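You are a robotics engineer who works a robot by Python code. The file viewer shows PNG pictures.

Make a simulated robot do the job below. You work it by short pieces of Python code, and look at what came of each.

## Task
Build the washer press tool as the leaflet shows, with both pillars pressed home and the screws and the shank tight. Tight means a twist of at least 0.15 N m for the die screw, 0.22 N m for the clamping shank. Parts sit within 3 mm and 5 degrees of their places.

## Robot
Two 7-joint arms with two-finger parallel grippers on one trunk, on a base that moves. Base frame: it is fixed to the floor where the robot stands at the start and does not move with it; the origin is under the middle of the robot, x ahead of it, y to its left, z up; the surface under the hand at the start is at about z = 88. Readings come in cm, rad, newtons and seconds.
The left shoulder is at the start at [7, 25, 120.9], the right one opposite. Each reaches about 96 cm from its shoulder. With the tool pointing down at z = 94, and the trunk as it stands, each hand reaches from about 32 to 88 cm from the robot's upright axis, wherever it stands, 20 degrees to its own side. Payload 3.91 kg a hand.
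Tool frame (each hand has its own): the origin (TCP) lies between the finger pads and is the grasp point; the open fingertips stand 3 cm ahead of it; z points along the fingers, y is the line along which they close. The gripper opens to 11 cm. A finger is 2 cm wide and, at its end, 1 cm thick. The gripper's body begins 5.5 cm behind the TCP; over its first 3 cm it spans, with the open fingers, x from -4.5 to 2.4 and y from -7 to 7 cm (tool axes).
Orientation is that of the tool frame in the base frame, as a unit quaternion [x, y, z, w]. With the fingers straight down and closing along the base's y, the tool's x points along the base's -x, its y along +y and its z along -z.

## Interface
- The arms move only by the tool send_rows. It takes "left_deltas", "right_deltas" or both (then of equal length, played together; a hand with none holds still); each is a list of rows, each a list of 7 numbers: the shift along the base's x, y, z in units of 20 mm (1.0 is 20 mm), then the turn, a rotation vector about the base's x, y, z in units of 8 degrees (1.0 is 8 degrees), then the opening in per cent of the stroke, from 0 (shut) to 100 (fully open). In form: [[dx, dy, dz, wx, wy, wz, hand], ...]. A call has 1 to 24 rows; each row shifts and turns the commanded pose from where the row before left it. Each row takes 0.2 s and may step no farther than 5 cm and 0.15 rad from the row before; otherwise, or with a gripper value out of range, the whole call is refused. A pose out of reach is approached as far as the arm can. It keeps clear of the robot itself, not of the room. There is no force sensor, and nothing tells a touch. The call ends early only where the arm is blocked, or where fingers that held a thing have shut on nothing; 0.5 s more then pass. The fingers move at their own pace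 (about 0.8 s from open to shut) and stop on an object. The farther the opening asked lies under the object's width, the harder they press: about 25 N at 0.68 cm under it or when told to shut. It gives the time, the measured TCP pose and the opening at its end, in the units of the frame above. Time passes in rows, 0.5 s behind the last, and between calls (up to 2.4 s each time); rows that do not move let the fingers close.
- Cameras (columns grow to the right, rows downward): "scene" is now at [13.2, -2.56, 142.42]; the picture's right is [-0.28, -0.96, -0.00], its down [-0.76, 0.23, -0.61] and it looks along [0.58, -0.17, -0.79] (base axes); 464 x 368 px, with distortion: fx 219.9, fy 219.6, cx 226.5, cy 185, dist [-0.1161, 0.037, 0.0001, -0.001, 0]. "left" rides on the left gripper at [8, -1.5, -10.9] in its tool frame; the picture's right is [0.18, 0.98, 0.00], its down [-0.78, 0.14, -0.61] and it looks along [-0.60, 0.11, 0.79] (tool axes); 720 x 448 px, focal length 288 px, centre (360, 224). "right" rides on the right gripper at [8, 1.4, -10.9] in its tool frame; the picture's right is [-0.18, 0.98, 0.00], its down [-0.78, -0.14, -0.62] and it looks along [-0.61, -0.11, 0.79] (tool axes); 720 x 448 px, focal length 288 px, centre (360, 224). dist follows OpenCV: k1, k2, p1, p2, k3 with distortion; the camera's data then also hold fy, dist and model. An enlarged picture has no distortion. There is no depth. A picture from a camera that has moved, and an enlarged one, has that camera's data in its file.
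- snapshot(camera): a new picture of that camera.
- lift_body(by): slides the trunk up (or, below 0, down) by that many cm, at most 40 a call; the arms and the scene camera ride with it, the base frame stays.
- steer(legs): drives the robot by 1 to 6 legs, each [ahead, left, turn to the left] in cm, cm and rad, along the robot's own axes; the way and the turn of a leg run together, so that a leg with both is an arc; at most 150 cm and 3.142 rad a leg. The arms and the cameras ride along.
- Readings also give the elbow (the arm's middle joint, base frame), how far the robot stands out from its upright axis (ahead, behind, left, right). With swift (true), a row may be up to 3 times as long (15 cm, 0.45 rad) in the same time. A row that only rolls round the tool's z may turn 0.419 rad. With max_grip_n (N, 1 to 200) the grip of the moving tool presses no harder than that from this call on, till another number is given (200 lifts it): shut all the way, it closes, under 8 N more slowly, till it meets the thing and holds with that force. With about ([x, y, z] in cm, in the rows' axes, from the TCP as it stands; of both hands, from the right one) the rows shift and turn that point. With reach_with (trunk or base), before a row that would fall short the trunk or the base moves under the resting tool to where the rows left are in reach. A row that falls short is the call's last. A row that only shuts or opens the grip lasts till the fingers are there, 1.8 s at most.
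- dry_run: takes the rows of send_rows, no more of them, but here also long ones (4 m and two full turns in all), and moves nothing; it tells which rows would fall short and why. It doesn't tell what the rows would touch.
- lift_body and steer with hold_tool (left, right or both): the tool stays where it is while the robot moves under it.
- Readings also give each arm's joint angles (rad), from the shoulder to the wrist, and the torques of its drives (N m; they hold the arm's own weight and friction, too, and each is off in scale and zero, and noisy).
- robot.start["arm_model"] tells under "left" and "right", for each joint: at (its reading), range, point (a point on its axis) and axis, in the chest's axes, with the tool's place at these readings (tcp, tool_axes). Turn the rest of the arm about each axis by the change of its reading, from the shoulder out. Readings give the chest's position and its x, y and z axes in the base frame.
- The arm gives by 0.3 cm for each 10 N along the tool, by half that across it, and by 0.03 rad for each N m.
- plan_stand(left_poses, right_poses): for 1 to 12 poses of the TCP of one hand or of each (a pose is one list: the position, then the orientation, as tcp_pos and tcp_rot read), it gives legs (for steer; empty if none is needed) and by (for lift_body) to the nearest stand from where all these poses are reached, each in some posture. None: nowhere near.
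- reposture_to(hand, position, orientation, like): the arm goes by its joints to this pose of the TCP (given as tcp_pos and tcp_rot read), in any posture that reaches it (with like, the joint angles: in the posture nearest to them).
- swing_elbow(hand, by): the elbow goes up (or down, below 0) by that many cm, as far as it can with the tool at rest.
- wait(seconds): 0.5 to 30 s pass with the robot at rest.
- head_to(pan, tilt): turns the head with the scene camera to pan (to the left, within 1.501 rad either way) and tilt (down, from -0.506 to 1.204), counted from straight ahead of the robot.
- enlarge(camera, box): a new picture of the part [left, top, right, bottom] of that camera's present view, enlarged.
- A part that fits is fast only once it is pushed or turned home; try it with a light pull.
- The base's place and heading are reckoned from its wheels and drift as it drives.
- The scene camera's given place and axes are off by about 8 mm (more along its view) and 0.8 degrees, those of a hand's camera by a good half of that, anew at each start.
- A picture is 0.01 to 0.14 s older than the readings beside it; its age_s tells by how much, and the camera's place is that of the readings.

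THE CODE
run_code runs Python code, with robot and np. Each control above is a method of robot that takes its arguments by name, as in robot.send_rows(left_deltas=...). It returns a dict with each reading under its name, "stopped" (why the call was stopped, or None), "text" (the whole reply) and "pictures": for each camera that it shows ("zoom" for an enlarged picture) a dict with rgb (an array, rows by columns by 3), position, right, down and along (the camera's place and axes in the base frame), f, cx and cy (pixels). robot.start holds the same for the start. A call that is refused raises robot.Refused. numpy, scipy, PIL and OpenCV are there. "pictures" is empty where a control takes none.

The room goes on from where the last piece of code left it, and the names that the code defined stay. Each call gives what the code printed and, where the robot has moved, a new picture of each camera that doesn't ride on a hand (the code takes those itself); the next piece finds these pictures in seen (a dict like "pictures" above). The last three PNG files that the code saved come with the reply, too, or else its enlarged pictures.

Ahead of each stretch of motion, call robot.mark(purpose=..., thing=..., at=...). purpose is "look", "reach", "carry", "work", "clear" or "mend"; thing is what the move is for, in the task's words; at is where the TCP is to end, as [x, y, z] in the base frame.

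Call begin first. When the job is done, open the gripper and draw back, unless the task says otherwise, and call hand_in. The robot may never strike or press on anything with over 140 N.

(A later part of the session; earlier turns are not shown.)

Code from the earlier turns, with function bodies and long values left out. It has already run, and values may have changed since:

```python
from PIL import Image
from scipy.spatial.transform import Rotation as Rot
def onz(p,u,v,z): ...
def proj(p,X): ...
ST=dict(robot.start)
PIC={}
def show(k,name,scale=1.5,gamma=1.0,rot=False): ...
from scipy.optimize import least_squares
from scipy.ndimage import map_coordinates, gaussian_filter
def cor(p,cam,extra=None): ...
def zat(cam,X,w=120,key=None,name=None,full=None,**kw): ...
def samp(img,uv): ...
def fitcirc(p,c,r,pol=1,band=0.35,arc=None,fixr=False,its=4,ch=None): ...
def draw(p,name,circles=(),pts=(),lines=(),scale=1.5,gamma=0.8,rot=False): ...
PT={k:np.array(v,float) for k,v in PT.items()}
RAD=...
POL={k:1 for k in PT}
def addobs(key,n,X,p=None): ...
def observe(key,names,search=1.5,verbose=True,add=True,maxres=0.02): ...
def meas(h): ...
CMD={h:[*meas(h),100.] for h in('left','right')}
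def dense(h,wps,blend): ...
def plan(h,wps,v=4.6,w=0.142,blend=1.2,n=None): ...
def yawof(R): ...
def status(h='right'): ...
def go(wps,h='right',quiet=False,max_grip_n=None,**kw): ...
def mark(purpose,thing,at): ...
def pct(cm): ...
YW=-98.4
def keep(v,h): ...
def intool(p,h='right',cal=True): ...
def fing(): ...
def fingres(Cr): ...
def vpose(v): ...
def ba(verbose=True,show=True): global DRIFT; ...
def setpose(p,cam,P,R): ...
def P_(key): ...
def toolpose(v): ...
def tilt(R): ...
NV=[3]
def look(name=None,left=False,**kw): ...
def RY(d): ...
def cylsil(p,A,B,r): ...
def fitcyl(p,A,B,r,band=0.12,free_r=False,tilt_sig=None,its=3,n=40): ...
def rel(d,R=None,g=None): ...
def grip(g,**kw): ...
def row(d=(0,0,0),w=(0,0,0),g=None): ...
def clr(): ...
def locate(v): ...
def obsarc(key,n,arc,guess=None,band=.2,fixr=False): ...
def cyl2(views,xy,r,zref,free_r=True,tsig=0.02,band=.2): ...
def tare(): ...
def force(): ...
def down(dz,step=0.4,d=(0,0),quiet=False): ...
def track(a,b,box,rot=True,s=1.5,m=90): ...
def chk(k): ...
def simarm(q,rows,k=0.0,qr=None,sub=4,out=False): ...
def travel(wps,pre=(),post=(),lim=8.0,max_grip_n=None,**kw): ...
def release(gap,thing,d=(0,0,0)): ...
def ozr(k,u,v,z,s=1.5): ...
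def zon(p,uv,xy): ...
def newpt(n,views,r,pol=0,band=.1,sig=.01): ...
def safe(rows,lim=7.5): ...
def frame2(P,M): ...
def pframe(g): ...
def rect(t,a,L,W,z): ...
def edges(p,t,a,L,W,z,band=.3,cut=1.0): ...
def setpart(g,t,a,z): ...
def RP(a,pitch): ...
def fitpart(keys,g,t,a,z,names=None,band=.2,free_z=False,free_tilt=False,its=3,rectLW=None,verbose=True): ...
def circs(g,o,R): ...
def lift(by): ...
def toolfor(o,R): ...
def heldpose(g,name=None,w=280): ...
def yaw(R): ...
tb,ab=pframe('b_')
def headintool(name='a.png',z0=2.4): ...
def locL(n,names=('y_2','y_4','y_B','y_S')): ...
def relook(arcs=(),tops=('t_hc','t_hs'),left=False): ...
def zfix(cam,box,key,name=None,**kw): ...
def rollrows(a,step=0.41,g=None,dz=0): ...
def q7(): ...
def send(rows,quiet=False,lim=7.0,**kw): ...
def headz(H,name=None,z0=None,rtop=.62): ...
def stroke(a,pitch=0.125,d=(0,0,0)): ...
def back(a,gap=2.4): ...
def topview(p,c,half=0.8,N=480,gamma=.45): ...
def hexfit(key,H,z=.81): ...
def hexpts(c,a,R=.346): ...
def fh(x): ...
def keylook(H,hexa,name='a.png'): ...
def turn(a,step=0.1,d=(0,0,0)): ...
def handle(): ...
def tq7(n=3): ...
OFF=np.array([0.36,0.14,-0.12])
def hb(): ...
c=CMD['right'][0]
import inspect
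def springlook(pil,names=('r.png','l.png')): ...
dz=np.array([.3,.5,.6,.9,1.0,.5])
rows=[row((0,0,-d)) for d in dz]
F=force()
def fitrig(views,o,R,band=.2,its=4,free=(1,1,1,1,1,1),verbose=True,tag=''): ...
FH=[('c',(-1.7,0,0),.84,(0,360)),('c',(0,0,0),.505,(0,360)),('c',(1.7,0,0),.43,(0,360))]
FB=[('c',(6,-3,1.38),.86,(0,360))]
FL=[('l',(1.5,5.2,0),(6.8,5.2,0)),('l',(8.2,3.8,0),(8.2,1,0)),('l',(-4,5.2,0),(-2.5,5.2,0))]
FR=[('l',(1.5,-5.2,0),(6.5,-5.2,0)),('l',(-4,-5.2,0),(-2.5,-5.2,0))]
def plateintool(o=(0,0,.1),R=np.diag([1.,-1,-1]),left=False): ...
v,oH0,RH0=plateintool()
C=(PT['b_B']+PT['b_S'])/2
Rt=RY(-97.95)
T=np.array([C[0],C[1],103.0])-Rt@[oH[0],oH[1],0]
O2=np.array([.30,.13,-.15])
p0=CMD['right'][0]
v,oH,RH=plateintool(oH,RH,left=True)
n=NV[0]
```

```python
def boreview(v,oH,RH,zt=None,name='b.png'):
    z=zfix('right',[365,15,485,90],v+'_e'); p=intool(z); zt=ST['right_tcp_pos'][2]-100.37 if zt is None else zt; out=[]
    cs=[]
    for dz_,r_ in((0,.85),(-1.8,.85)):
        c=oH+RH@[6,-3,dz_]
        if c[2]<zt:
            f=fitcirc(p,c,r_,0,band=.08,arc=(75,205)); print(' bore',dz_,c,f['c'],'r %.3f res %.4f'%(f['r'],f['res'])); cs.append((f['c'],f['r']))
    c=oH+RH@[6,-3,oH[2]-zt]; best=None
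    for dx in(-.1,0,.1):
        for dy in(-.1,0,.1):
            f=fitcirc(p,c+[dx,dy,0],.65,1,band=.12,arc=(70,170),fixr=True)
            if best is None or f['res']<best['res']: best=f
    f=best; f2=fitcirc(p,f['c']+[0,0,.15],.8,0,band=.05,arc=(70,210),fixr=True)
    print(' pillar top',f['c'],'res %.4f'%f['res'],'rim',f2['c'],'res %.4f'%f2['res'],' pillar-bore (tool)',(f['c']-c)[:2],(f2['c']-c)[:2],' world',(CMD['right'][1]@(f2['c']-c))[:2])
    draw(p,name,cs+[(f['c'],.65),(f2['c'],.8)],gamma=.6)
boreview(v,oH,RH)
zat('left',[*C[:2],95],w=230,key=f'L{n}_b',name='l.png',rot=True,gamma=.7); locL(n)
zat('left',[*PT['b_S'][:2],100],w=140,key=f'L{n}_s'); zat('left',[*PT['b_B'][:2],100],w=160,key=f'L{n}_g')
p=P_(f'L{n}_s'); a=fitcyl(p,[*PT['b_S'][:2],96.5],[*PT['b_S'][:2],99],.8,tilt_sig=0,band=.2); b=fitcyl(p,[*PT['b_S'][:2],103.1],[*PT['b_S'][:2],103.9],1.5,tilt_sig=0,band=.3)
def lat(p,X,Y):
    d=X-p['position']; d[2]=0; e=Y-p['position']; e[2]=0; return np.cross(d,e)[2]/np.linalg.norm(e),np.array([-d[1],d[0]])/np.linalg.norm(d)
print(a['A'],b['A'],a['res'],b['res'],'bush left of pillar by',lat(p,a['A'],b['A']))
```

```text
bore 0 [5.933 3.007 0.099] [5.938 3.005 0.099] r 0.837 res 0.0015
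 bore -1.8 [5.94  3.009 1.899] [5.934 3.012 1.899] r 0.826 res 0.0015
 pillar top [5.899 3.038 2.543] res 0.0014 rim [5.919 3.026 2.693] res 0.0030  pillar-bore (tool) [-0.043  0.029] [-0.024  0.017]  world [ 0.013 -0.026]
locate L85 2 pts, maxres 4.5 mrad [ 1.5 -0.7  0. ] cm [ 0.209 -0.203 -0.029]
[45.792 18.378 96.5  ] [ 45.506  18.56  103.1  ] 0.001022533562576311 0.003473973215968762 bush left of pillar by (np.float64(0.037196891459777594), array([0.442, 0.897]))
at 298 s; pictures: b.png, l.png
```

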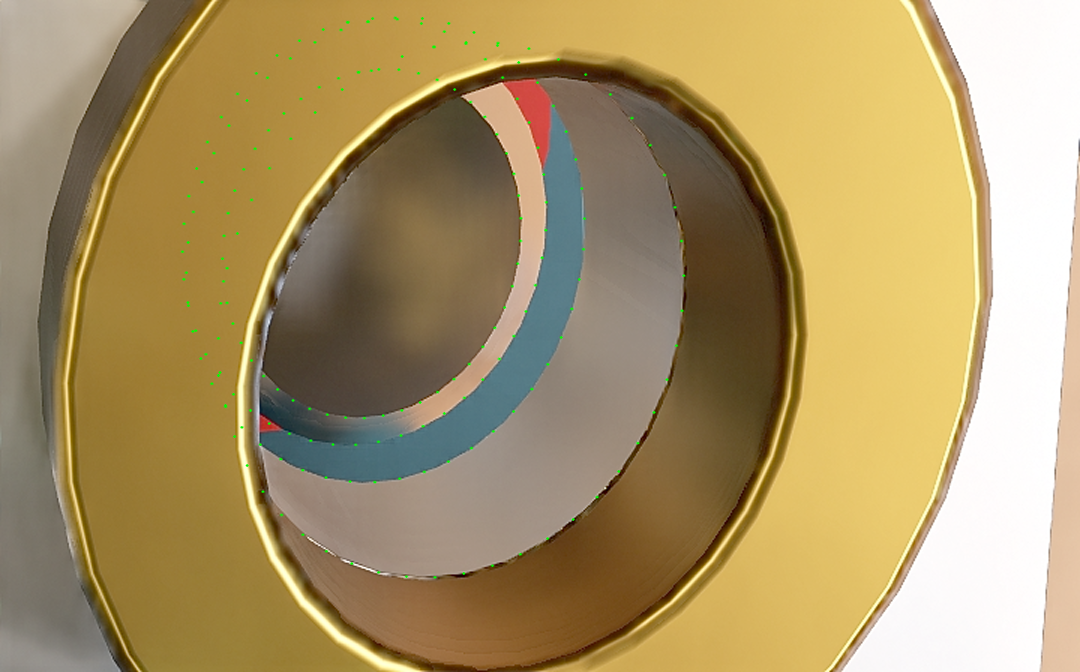

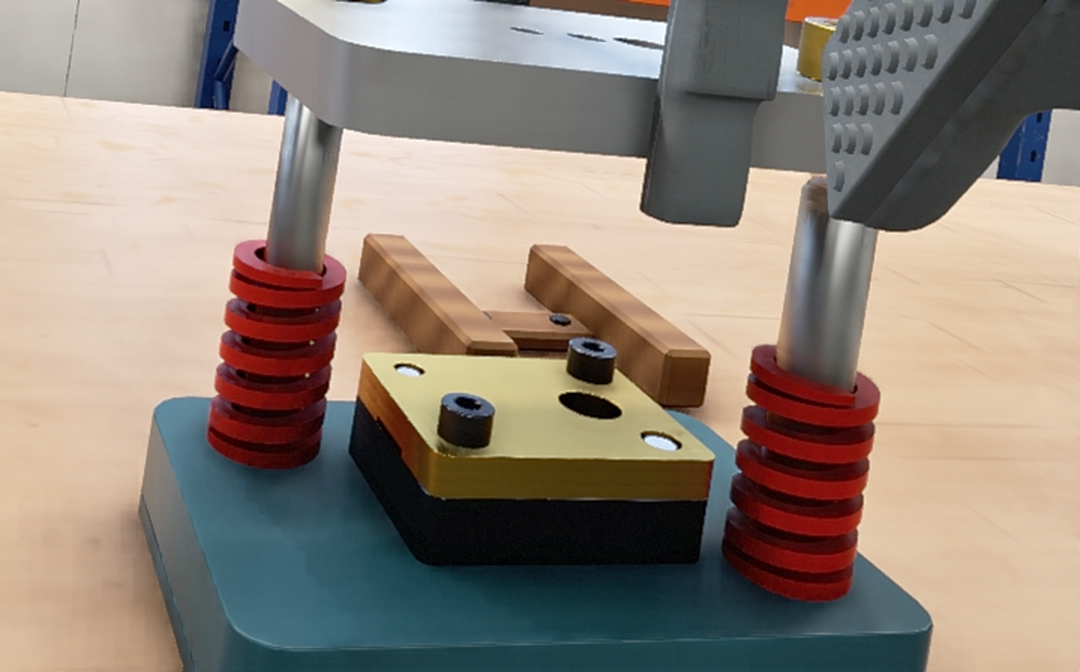

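```python
z=zfix('right',[485,100,665,225],v+'_f','z.png'); p=P_(v+'_f')
zat('scene',[*C[:2],100],w=80,name='s.png',key='Sx_t')
def fitline(p,A,B,zz,band=6):
    img=gaussian_filter(p['rgb'].astype(float),(1,1,0)); A=np.array(A)/1.5;B=np.array(B)/1.5; t=np.linspace(0,1,60)[:,None]; X=A+t*(B-A); nn=np.array([-(B-A)[1],(B-A)[0]]); nn/=np.linalg.norm(nn); s=np.linspace(-band,band,81)
    g=np.linalg.norm(np.gradient(samp(img,(X[:,None]+s[None,:,None]*nn).reshape(-1,2)).reshape(60,81,3),axis=1),axis=2); E=X+s[np.nan_to_num(g).argmax(1)][:,None]*nn
    W=np.array([onz(p,e[0],e[1],zz) for e in E])[:,:2]; c=W.mean(0); d=np.linalg.svd(W-c)[2][0]; return c,np.degrees(np.arctan(d[1]/d[0])),np.std((W-c)@[-d[1],d[0]])
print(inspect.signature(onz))
```

```text
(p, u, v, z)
at 298 s; pictures: z.png, s.png
```

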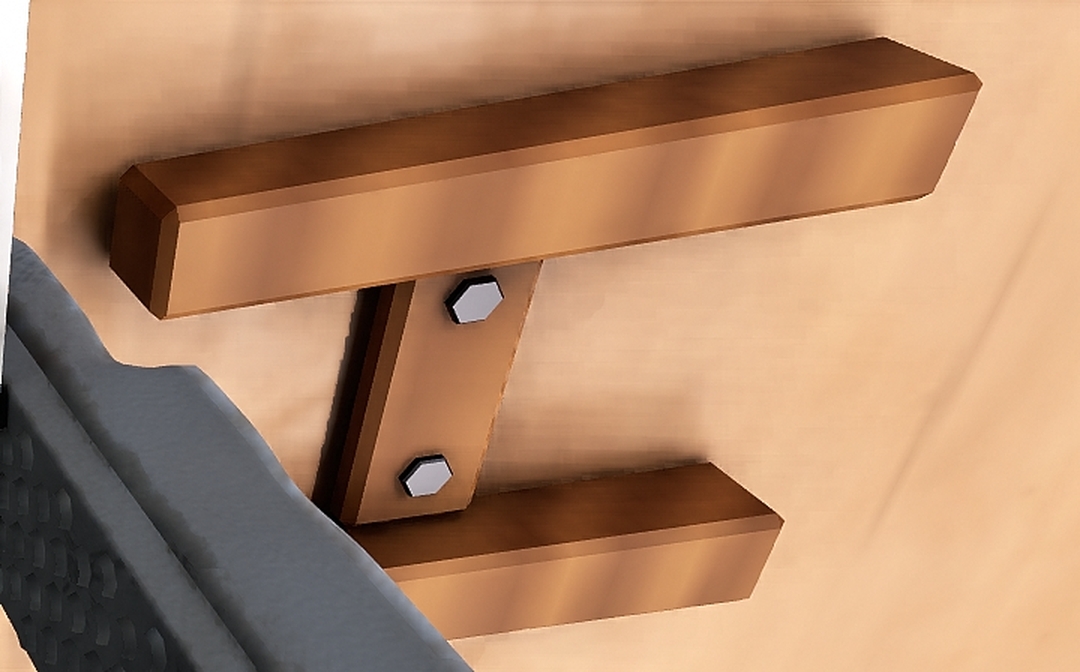

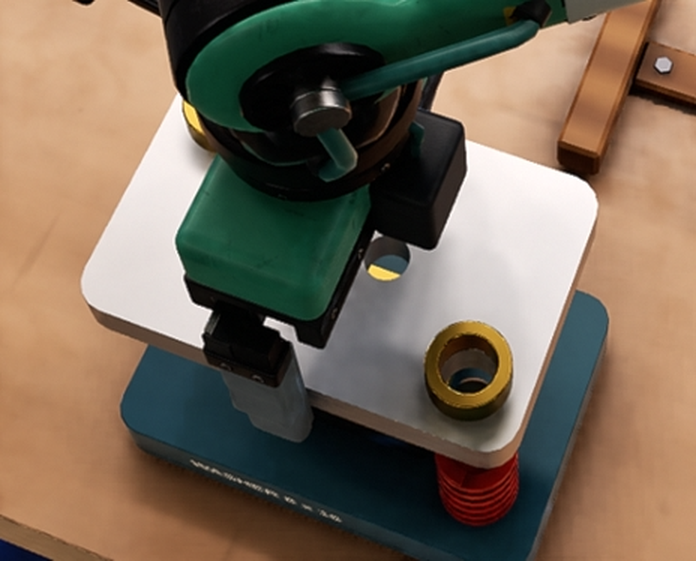

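```python
print('batten',fitline(p,(190,316),(900,200),90.0),fitline(p,(200,202),(950,77),90.0,band=3),fitline(p,(470,636),(740,599),90.0))
Pt,Rt=toolpose(v); Rw=Rt@RH; print('plate yaw',np.degrees(np.arctan2(Rw[1,0],Rw[0,0])),'normal',Rw[:2,2]*1e3,'o',Pt+Rt@oH)
ps=cor(PIC['Sx_t'],'scene')
print('scene: plate left edge',fitline(ps,(325,389),(480,447),102.8,3),'plate end',fitline(ps,(526,425),(594,230),102.8,3),'plate right',fitline(ps,(475,144),(578,177),102.8,3))
print('base left',fitline(ps,(150,444),(440,550),90.73,3),fitline(ps,(135,447),(410,551),87.95,3),'end',fitline(ps,(540,545),(604,340),90.73,3))
draw(ps,'s.png',[([*PT['b_B'][:2],104.2],1.0),([*PT['b_B'][:2],104.2],1.65),([*PT['b_B'][:2],100.37],.8),([*PT['b_B'][:2],90.73],1.55)],scale=3);
```

```text
batten (array([58.872,  4.791]), np.float64(-8.198176980689405), np.float64(0.03599127921118732)) (array([59.059,  6.778]), np.float64(-8.14634652059856), np.float64(0.0054844118113755395)) (array([60.95, -3.59]), np.float64(-8.221306002089863), np.float64(0.007571796471732291))
plate yaw 81.93687642700837 normal [-1.402  0.159] o [ 41.66   13.237 102.897]
scene: plate left edge (array([35.92 ,  9.616]), np.float64(82.5536432737044), np.float64(0.06728992406997811)) plate end (array([40.247,  5.118]), np.float64(-8.023647993138857), np.float64(0.010616584883971332)) plate right (array([46.105,  7.46 ]), np.float64(82.12619649113826), np.float64(0.013422318102712423))
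base left (array([35.869, 14.579]), np.float64(82.86658786526952), np.float64(0.10502080197081996)) (array([36.323, 15.939]), np.float64(81.58631015457469), np.float64(0.11335103635971308)) end (array([40.216,  4.419]), np.float64(-7.567458497143769), np.float64(0.04988524824064816))
at 298 s; pictures: s.png
```

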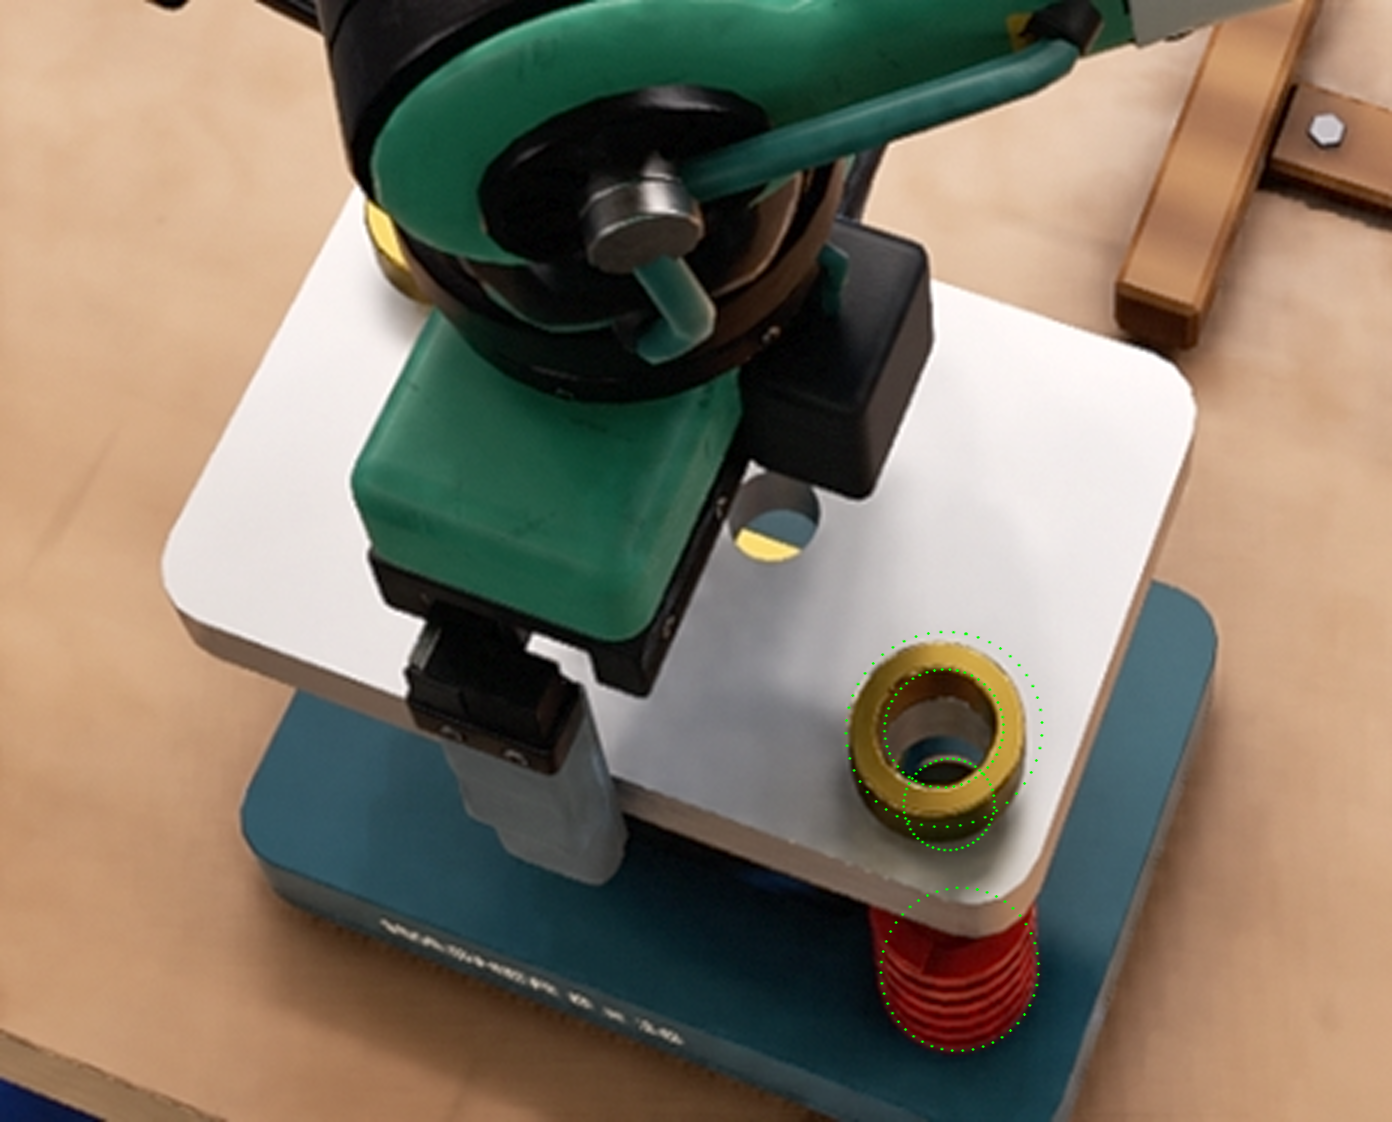

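```python
tare()
rows=[row((0,0,-d)) for d in(.2,.3,.3,.3,.3)]; rows[0][0]+=.008/2; rows[0][1]+=-.03/2
send({'right':rows}); force()
v,o_,R_=plateintool(oH,RH,left=True); n=NV[0]; boreview(v,o_,R_); zat('left',[*C[:2],101],w=170,name='l.png',rot=True,gamma=.8,key=f'L{n}_t');
```

```text
right t 299.7 pos [ 41.62  13.28 101.65] err [-0.355  0.03   0.2  ] rot err mrad [-4.1  1.7 -0. ] yaw -98.0 gap 10.4
  q [ 1.056  0.433 -1.684  1.939 -2.131  1.45   0.618] elbow [ 56.75 -20.04 126.48] chest z 144.87 tq [15.15  0.41 10.92 10.77 -0.07  0.18 -0.01]
  force on tool N [ 1.9  0.3 -1.9] dtq7 0.02
in tool o [-0.06  -0.007  0.124] yaw 0.12 normal mrad [-3.9 -1.2] res [-0.012  0.003 -0.002  0.008  0.001  0.003 -0.002  0.003 -0.004]
 bore 0 [5.933 3.005 0.097] [5.938 3.004 0.097] r 0.840 res 0.0034
 pillar top [5.927 3.011 1.253] res 0.0018 rim [5.938 3.008 1.403] res 0.0015  pillar-bore (tool) [-0.011  0.004] [-0.     0.002]  world [ 0.002 -0.   ]
at 300 s; pictures: scene, b.png, l.png
```

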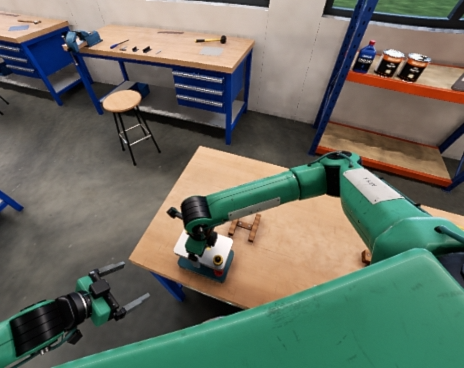

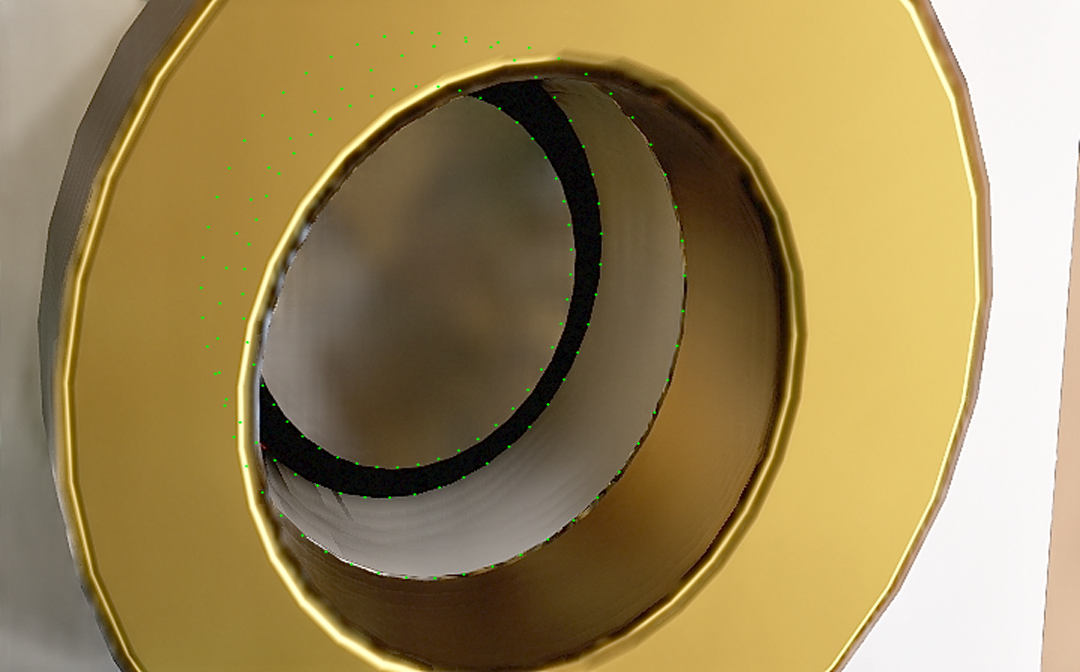

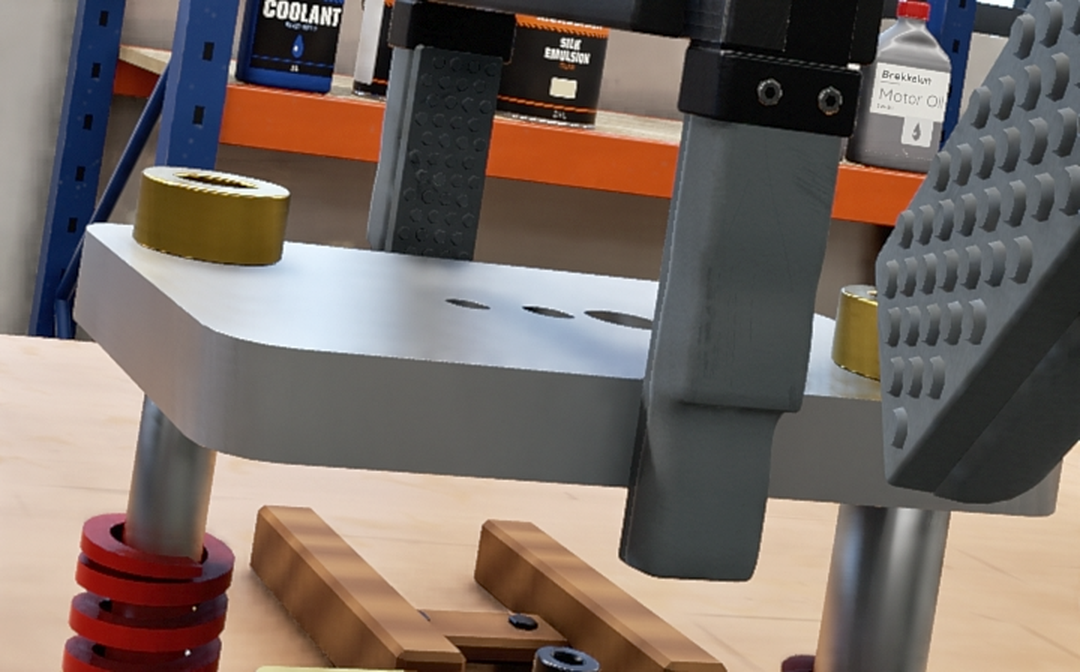

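```python
rows=[row((0,0,-d)) for d in(.3,.55,.7,.7,.7,.55,.35,.2,.15)]
send({'right':rows}); force()
v,o_,R_=plateintool(oH,RH,left=True); n=NV[0]; show(v,'r.png'); zat('left',[*C[:2],97],w=180,name='l.png',rot=True,gamma=.8,key=f'L{n}_t');
```

```text
right t 301.6 pos [41.59 13.34 97.66] err [-0.385  0.09   0.41 ] rot err mrad [-4.1  1.7 -0. ] yaw -98.0 gap 10.4
  q [ 1.014  0.419 -1.726  1.866 -2.18   1.384  0.599] elbow [ 55.85 -20.22 124.94] chest z 144.93 tq [14.12  0.58  9.98  9.46  0.06 -0.07 -0.12]
  force on tool N [ 1.6 -1.   2.8] dtq7 -0.09
in tool o [-0.063 -0.007  0.125] yaw 0.14 normal mrad [-4.4 -1. ] res [-0.011  0.002 -0.002  0.019  0.001  0.002 -0.002 -0.    -0.002]
at 302 s; pictures: scene, r.png, l.png
```

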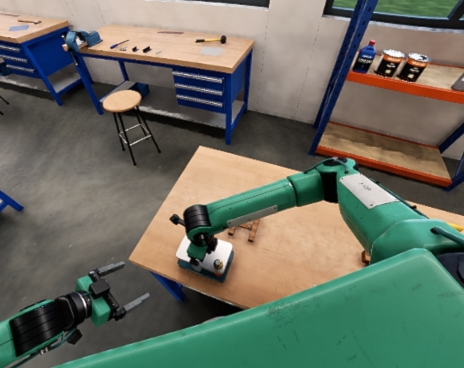

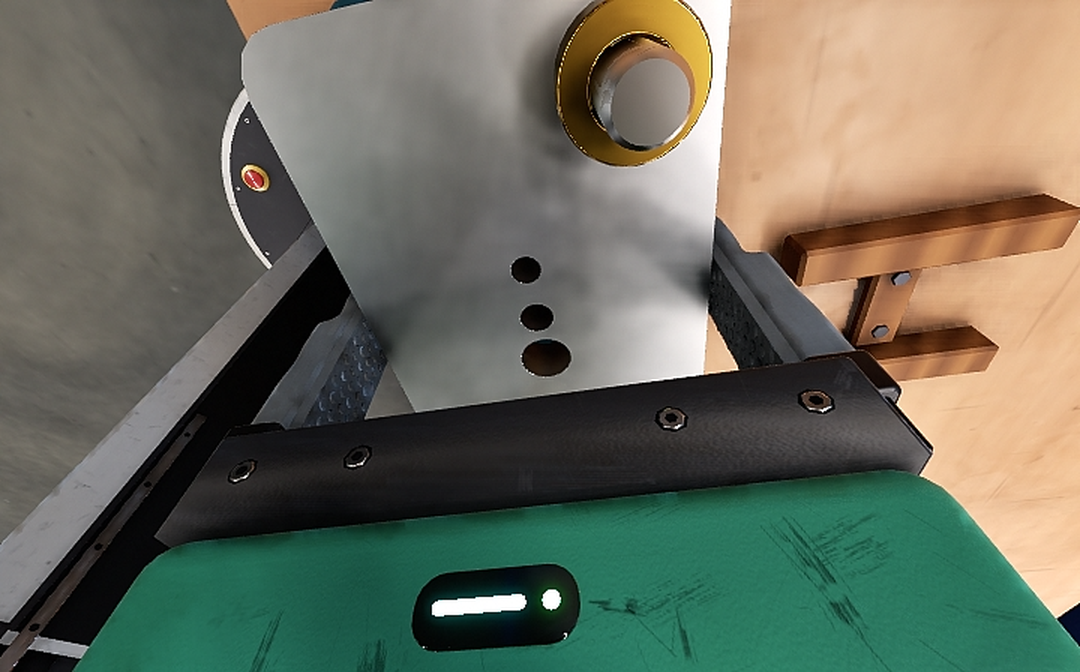

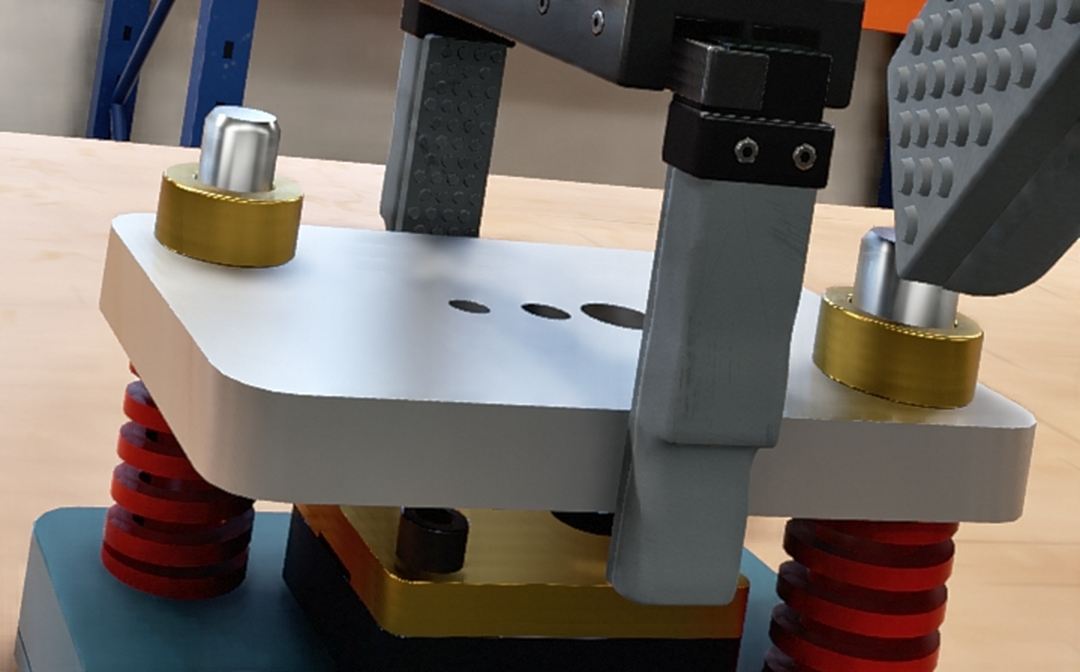

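```python
def bestviews(X,k=8):
    L=[]
    for key in PIC:
        try: p=P_(key)
        except Exception as e: continue
        u=proj(p,X); H,W=p['rgb'].shape[:2]; d=np.linalg.norm(p['position']-X)
        if 40<u[0]<W-40 and 40<u[1]<H-40 and (X-p['position'])@p['along']>0: L.append((float(round(p['f']/d,1)),key))
    return sorted(L)[::-1][:k]
print(bestviews(PT['u_B'],14)); print(bestviews(PT['k_top'],14)); print(bestviews(np.array([37,-45,101.]),14))
```

```text
[(112.4, 'R26_u'), (65.7, 'R9_pu'), (48.1, 'R3_pu'), (25.4, 'R27'), (18.8, 'R26'), (16.1, 'R1_rack'), (14.0, 'R10'), (12.9, 'R49'), (12.8, 'R69'), (12.6, 'R47'), (11.4, 'R4'), (11.1, 'S1_rack'), (11.1, 'R68'), (11.0, 'R9')]
[(67.7, 'R9_k'), (49.9, 'R3_k'), (25.2, 'R2_shank'), (15.1, 'R1_rack'), (13.9, 'R10'), (13.4, 'R72'), (12.7, 'R71'), (12.7, 'R70'), (11.8, 'L1_rack'), (11.7, 'R4'), (11.3, 'R9'), (10.7, 'S1_rack'), (8.4, 'R3'), (5.3, 'R0')]
[(10.1, 'R3'), (8.8, 'R0'), (5.1, 'R1'), (3.5, 'S0'), (2.7, 'S12'), (2.7, 'S1')]
at 302 s; pictures: none, as the robot has not moved
```

```python
def sheet(keys,name,cols=2,gamma=.8,w=720):
    ims=[]
    for k in keys:
        a=PIC[k]['rgb'] if isinstance(k,str) else k; a=(255*(a/255.)**gamma).astype(np.uint8); ims.append(Image.fromarray(a).resize((w,int(w*a.shape[0]/a.shape[1])),Image.LANCZOS))
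    h=max(i.height for i in ims); S=Image.new('RGB',(w*cols,h*((len(ims)+cols-1)//cols)))
    for i,im in enumerate(ims): S.paste(im,(w*(i%cols),h*(i//cols)))
    S.save(name)
sheet(['R26_u','R9_pu','R9_k','R2_shank','S1_rack','L1_rack'],'a.png')
print([k for k in PIC if k[0]=='S' or k.startswith('R0') or k.startswith('L0')])
```

```text
['S0', 'L0', 'R0', 'L0_top', 'L0_base', 'L0_yel', 'S1', 'S1_rack', 'S1_top', 'S1_base', 'S1_die', 'S2_base', 'S2_top', 'S2_die', 'S2_sp2', 'S2_sp1', 'S12', 'S12_d', 'Sq_', 'Sx_t']
at 302 s; pictures: a.png
```

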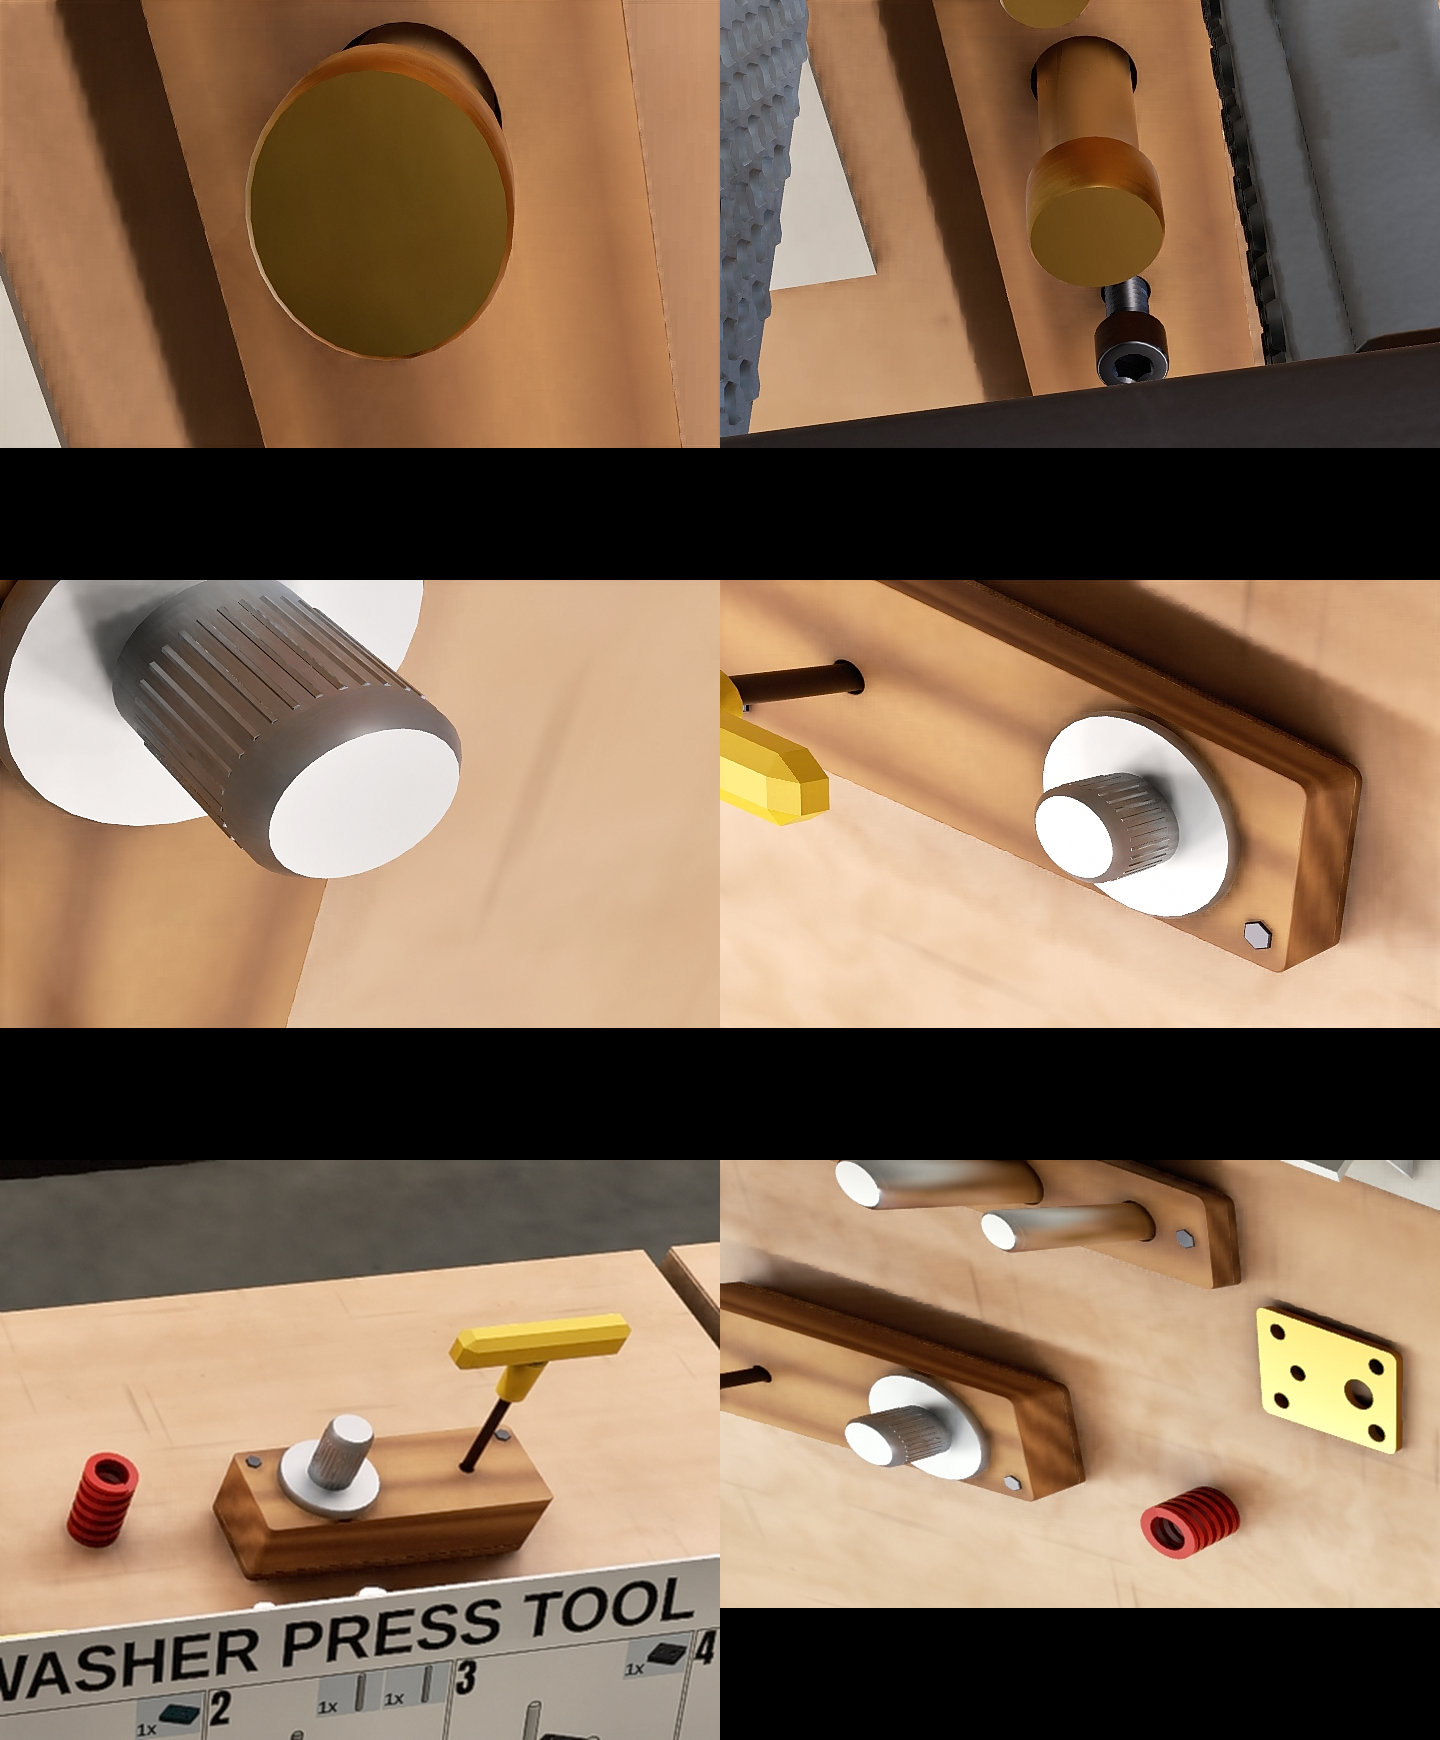

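```python
mark('clear','top plate',CMD['right'][0]+[0,0,8]); send({'right':[row(g=100)]},quiet=True)
v,o_,R_=plateintool(oH,RH,left=True); Pt,Rt=toolpose(v); print('plate',Pt+Rt@o_)
assert abs(o_[1])<.2
G=np.array([*PT['u_B'][:2],96.95]); mark('reach','large punch',G); p0=CMD['right'][0]
travel([(p0+[-.12,-.05,4.5],None,100),(p0+[-.12,-.05,8.5],None,100),(np.array([52,-8,107.]),RY(YW),pct(6)),(np.array([54,-45,105.]),RY(YW),pct(4)),(G+OFF+[0,0,5],None,None),(G+OFF+[0,0,2],None,None)],blend=1.5)
v=look('r.png'); z=zfix('right',[285,105,435,215],v+'_s','z.png'); 
```

```text
in tool o [-0.124  0.046 -0.029] yaw 0.15 normal mrad [-5.3 -1.6] res [-0.011  0.002 -0.001  0.019  0.001  0.    -0.003 -0.    -0.001]
plate [41.709 13.153 97.569]
  rows 21 pred q [ 1.074  1.879 -2.111  1.587 -1.326  0.566 -1.415] elbow [ 30. -60. 149.] [ 33. -59. 151.] min clearance 11.1 end [34.1 11.1] [34.2 11.2]
right t 307.5 pos [ 51.2  -62.33  98.95] err [-0.339 -0.081  0.12 ] rot err mrad [ 1.5  1.3 -3.5] yaw -98.6 gap 4.02
  q [ 1.068  1.878 -2.103  1.587 -1.323  0.567 -1.408] elbow [ 30.72 -60.31 149.19] chest z 144.87 tq [-2.76 12.11  5.8   0.1  -0.1   0.13  0.01]
at 308 s; pictures: scene, r.png, z.png
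```

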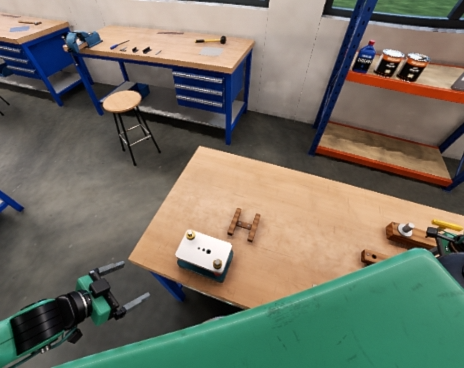

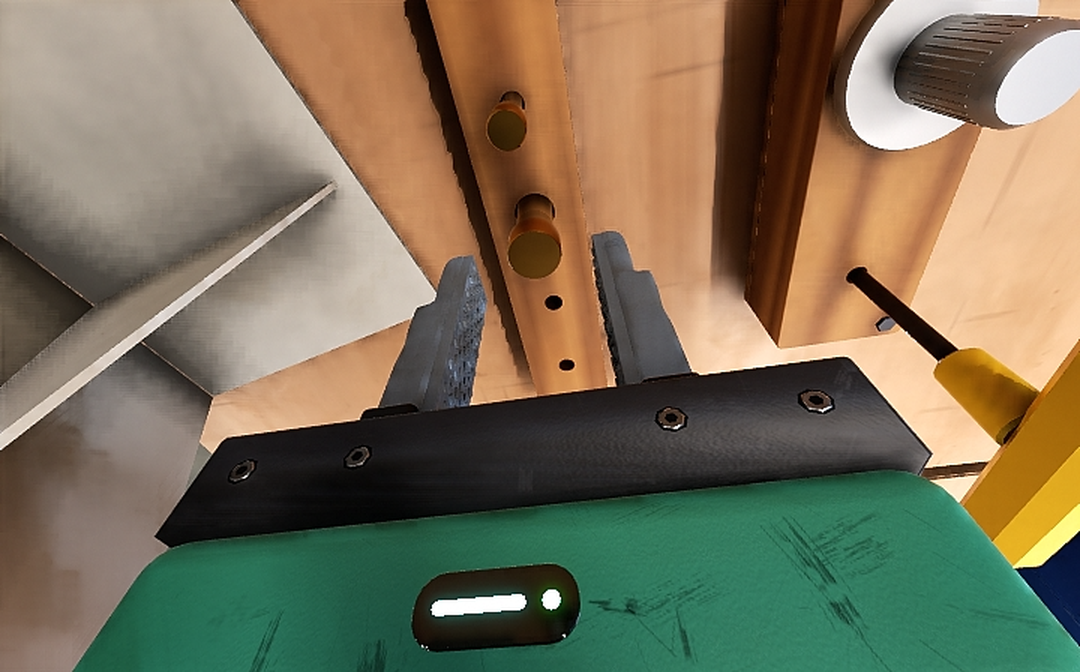

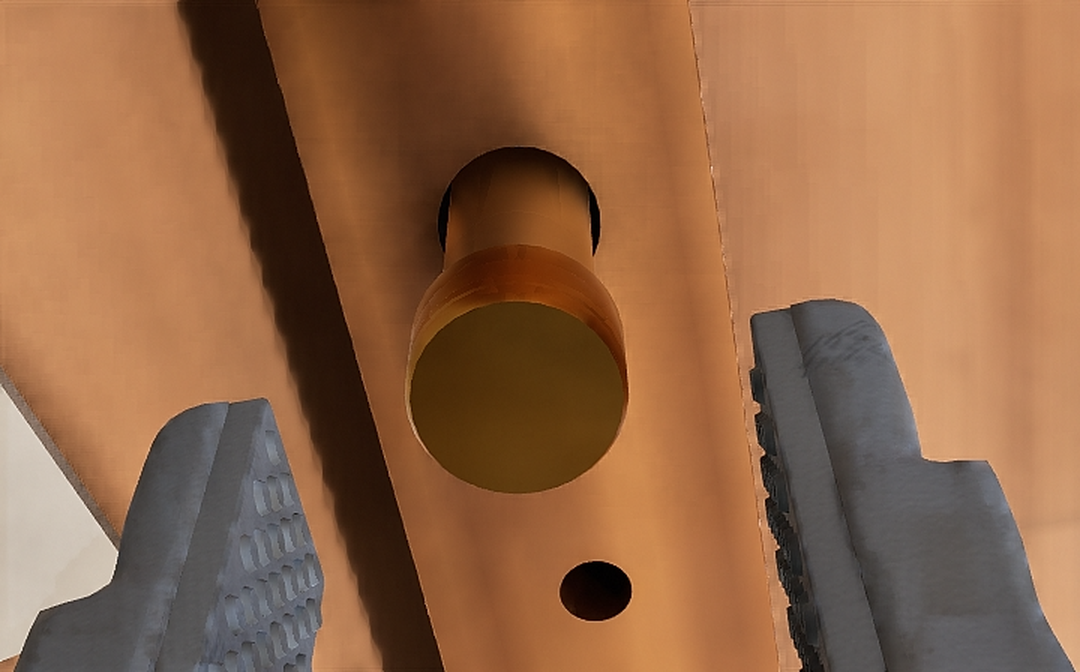

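```python
VLEAF=v
pt=intool(z); zt=ST['right_tcp_pos'][2]
f=fitcirc(pt,[0,0,zt-94.84],1.01,1,band=.3,ch=[1,0,0]); print('top',f['c'],f['r'],f['res'])
h=fitcirc(pt,[0,0,zt-90.6],.9,1,band=.3,arc=(-100,100)); print('hole',h['c'],h['r'],h['res'])
for hh in(1.0,1.2,1.4):
    b=fitcirc(pt,f['c']+[0,0,hh],1.05,0,band=.2,arc=(-50,50),fixr=True); print(hh,b['c'],b['res'])
c=fitcyl(pt,[*f['c'][:2],zt-91.8],[*f['c'][:2],zt-90.3],.79,band=.08,free_r=True,tilt_sig=0); print(c['A'],c['r'])
draw(pt,'z.png',[(f['c'],f['r']),(h['c'],h['r']),(f['c']+[0,0,1.2],1.05)]);
```

```text
top [-0.017 -0.085  4.11 ] 1.0052227508098293 0.0072596040995549505
hole [-0.067 -0.099  8.35 ] 0.9134431314906967 0.0024762679849343883
1.0 [ 0.041 -0.083  5.11 ] 0.0022505823295393412
1.2 [-0.04  -0.102  5.31 ] 0.0020869721830018007
1.4 [-0.121 -0.122  5.51 ] 0.0027247180894398593
code29:6: RuntimeWarning: invalid value encountered in divide
  o=p['position']; a=(B-A)/np.linalg.norm(B-A); w=o-A; w=w-a*(w@a); d=np.linalg.norm(w); w/=d; n=np.cross(a,w); c=r/d; s=np.sqrt(1-c*c)
code29:6: RuntimeWarning: divide by zero encountered in scalar divide
  o=p['position']; a=(B-A)/np.linalg.norm(B-A); w=o-A; w=w-a*(w@a); d=np.linalg.norm(w); w/=d; n=np.cross(a,w); c=r/d; s=np.sqrt(1-c*c)
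code29:6: RuntimeWarning: invalid value encountered in sqrt
  o=p['position']; a=(B-A)/np.linalg.norm(B-A); w=o-A; w=w-a*(w@a); d=np.linalg.norm(w); w/=d; n=np.cross(a,w); c=r/d; s=np.sqrt(1-c*c)
Traceback (most recent call last):
  File "code144", line 7, in <module>
    c=fitcyl(pt,[*f['c'][:2],zt-91.8],[*f['c'][:2],zt-90.3],.79,band=.08,free_r=True,tilt_sig=0); print(c['A'],c['r'])
  File "code29", line 17, in fitcyl
    Ps=np.array(Ps); D=Ps-o; D/=np.linalg.norm(D,axis=1)[:,None]
                       ~~^~
ValueError: operands could not be broadcast together with shapes (0,) (3,)
at 308 s; pictures: none, as the robot has not moved
```

```python
send({'right':[row((-.05,0,-.7)),row((0,0,-.9)),row((0,0,-.42)),row(g=0)]},max_grip_n=20)
print('gap',ST['right_finger_gap']); assert 1.85<ST['right_finger_gap']<2.2
v=look(); z=zfix('right',[285,105,435,215],v+'_s'); pt=intool(z); zt=ST['right_tcp_pos'][2]
f=fitcirc(pt,[0,0,zt-94.84],1.01,1,band=.2,ch=[1,0,0]); print('top',f['c'],f['r'],f['res']); ZH=zt-94.84
ux=np.array([np.cos(np.radians(81.96)),np.sin(np.radians(81.96)),0]); C=np.array([41.65,13.11,97.55])
for k_,s_ in(('t_hb',-1.7),('t_hc',0),('t_hs',1.7)): PT['n'+k_[1:]]=C+s_*ux; RAD['n'+k_[1:]]=RAD[k_]; POL['n'+k_[1:]]=1
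T=np.array([*PT['n_hb'][:2],107.2]); mark('carry','large punch',[*T[:2],100.85]); p0=CMD['right'][0]
travel([(p0+[0,0,5.5],None,None),(np.array([54,-45,108.]),None,None),(np.array([52,-10,110.]),None,None),(T+OFF+[0,0,3],None,None),(T+OFF,None,None)],blend=1.5)
v=look('r.png',left=True); n=NV[0]; zfix('right',[285,75,435,200],v+'_s','z.png'); zat('left',[*T[:2],101],w=150,key=f'L{n}_s',name='l.png',rot=True);
```

```text
right t 309.4 pos [ 51.18 -62.28  96.92] err [-0.309 -0.031  0.11 ] rot err mrad [ 1.7  4.1 -3.5] yaw -98.6 gap 2.0
  q [ 1.07   1.826 -2.157  1.548 -1.278  0.52  -1.428] elbow [ 32.54 -60.32 148.08] chest z 144.88 tq [-1.68 12.56  5.4  -0.7  -0.09  0.21 -0.07]
gap 2.0
top [-0.106  0.005  2.08 ] 1.0035692250877934 0.007054543775104227
  rows 21 pred q [ 1.088  0.482 -1.594  2.058 -2.063  1.552  0.649] elbow [ 57. -22. 128.] [ 56. -23. 125.] min clearance 11.0 end [21.7 24.7] [18.9 21.6]
right t 314.8 pos [ 41.49  11.47 107.19] err [-0.282 -0.097  0.11 ] rot err mrad [ 0.2  2.8 -3.5] yaw -98.6 gap 1.99
  q [ 1.096  0.489 -1.606  2.07  -2.061  1.546  0.656] elbow [ 57.51 -21.94 128.36] chest z 144.68 tq [13.4   1.89  8.23  7.87 -0.13  0.28  0.  ]
at 315 s; pictures: scene, r.png, z.png, l.png
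```

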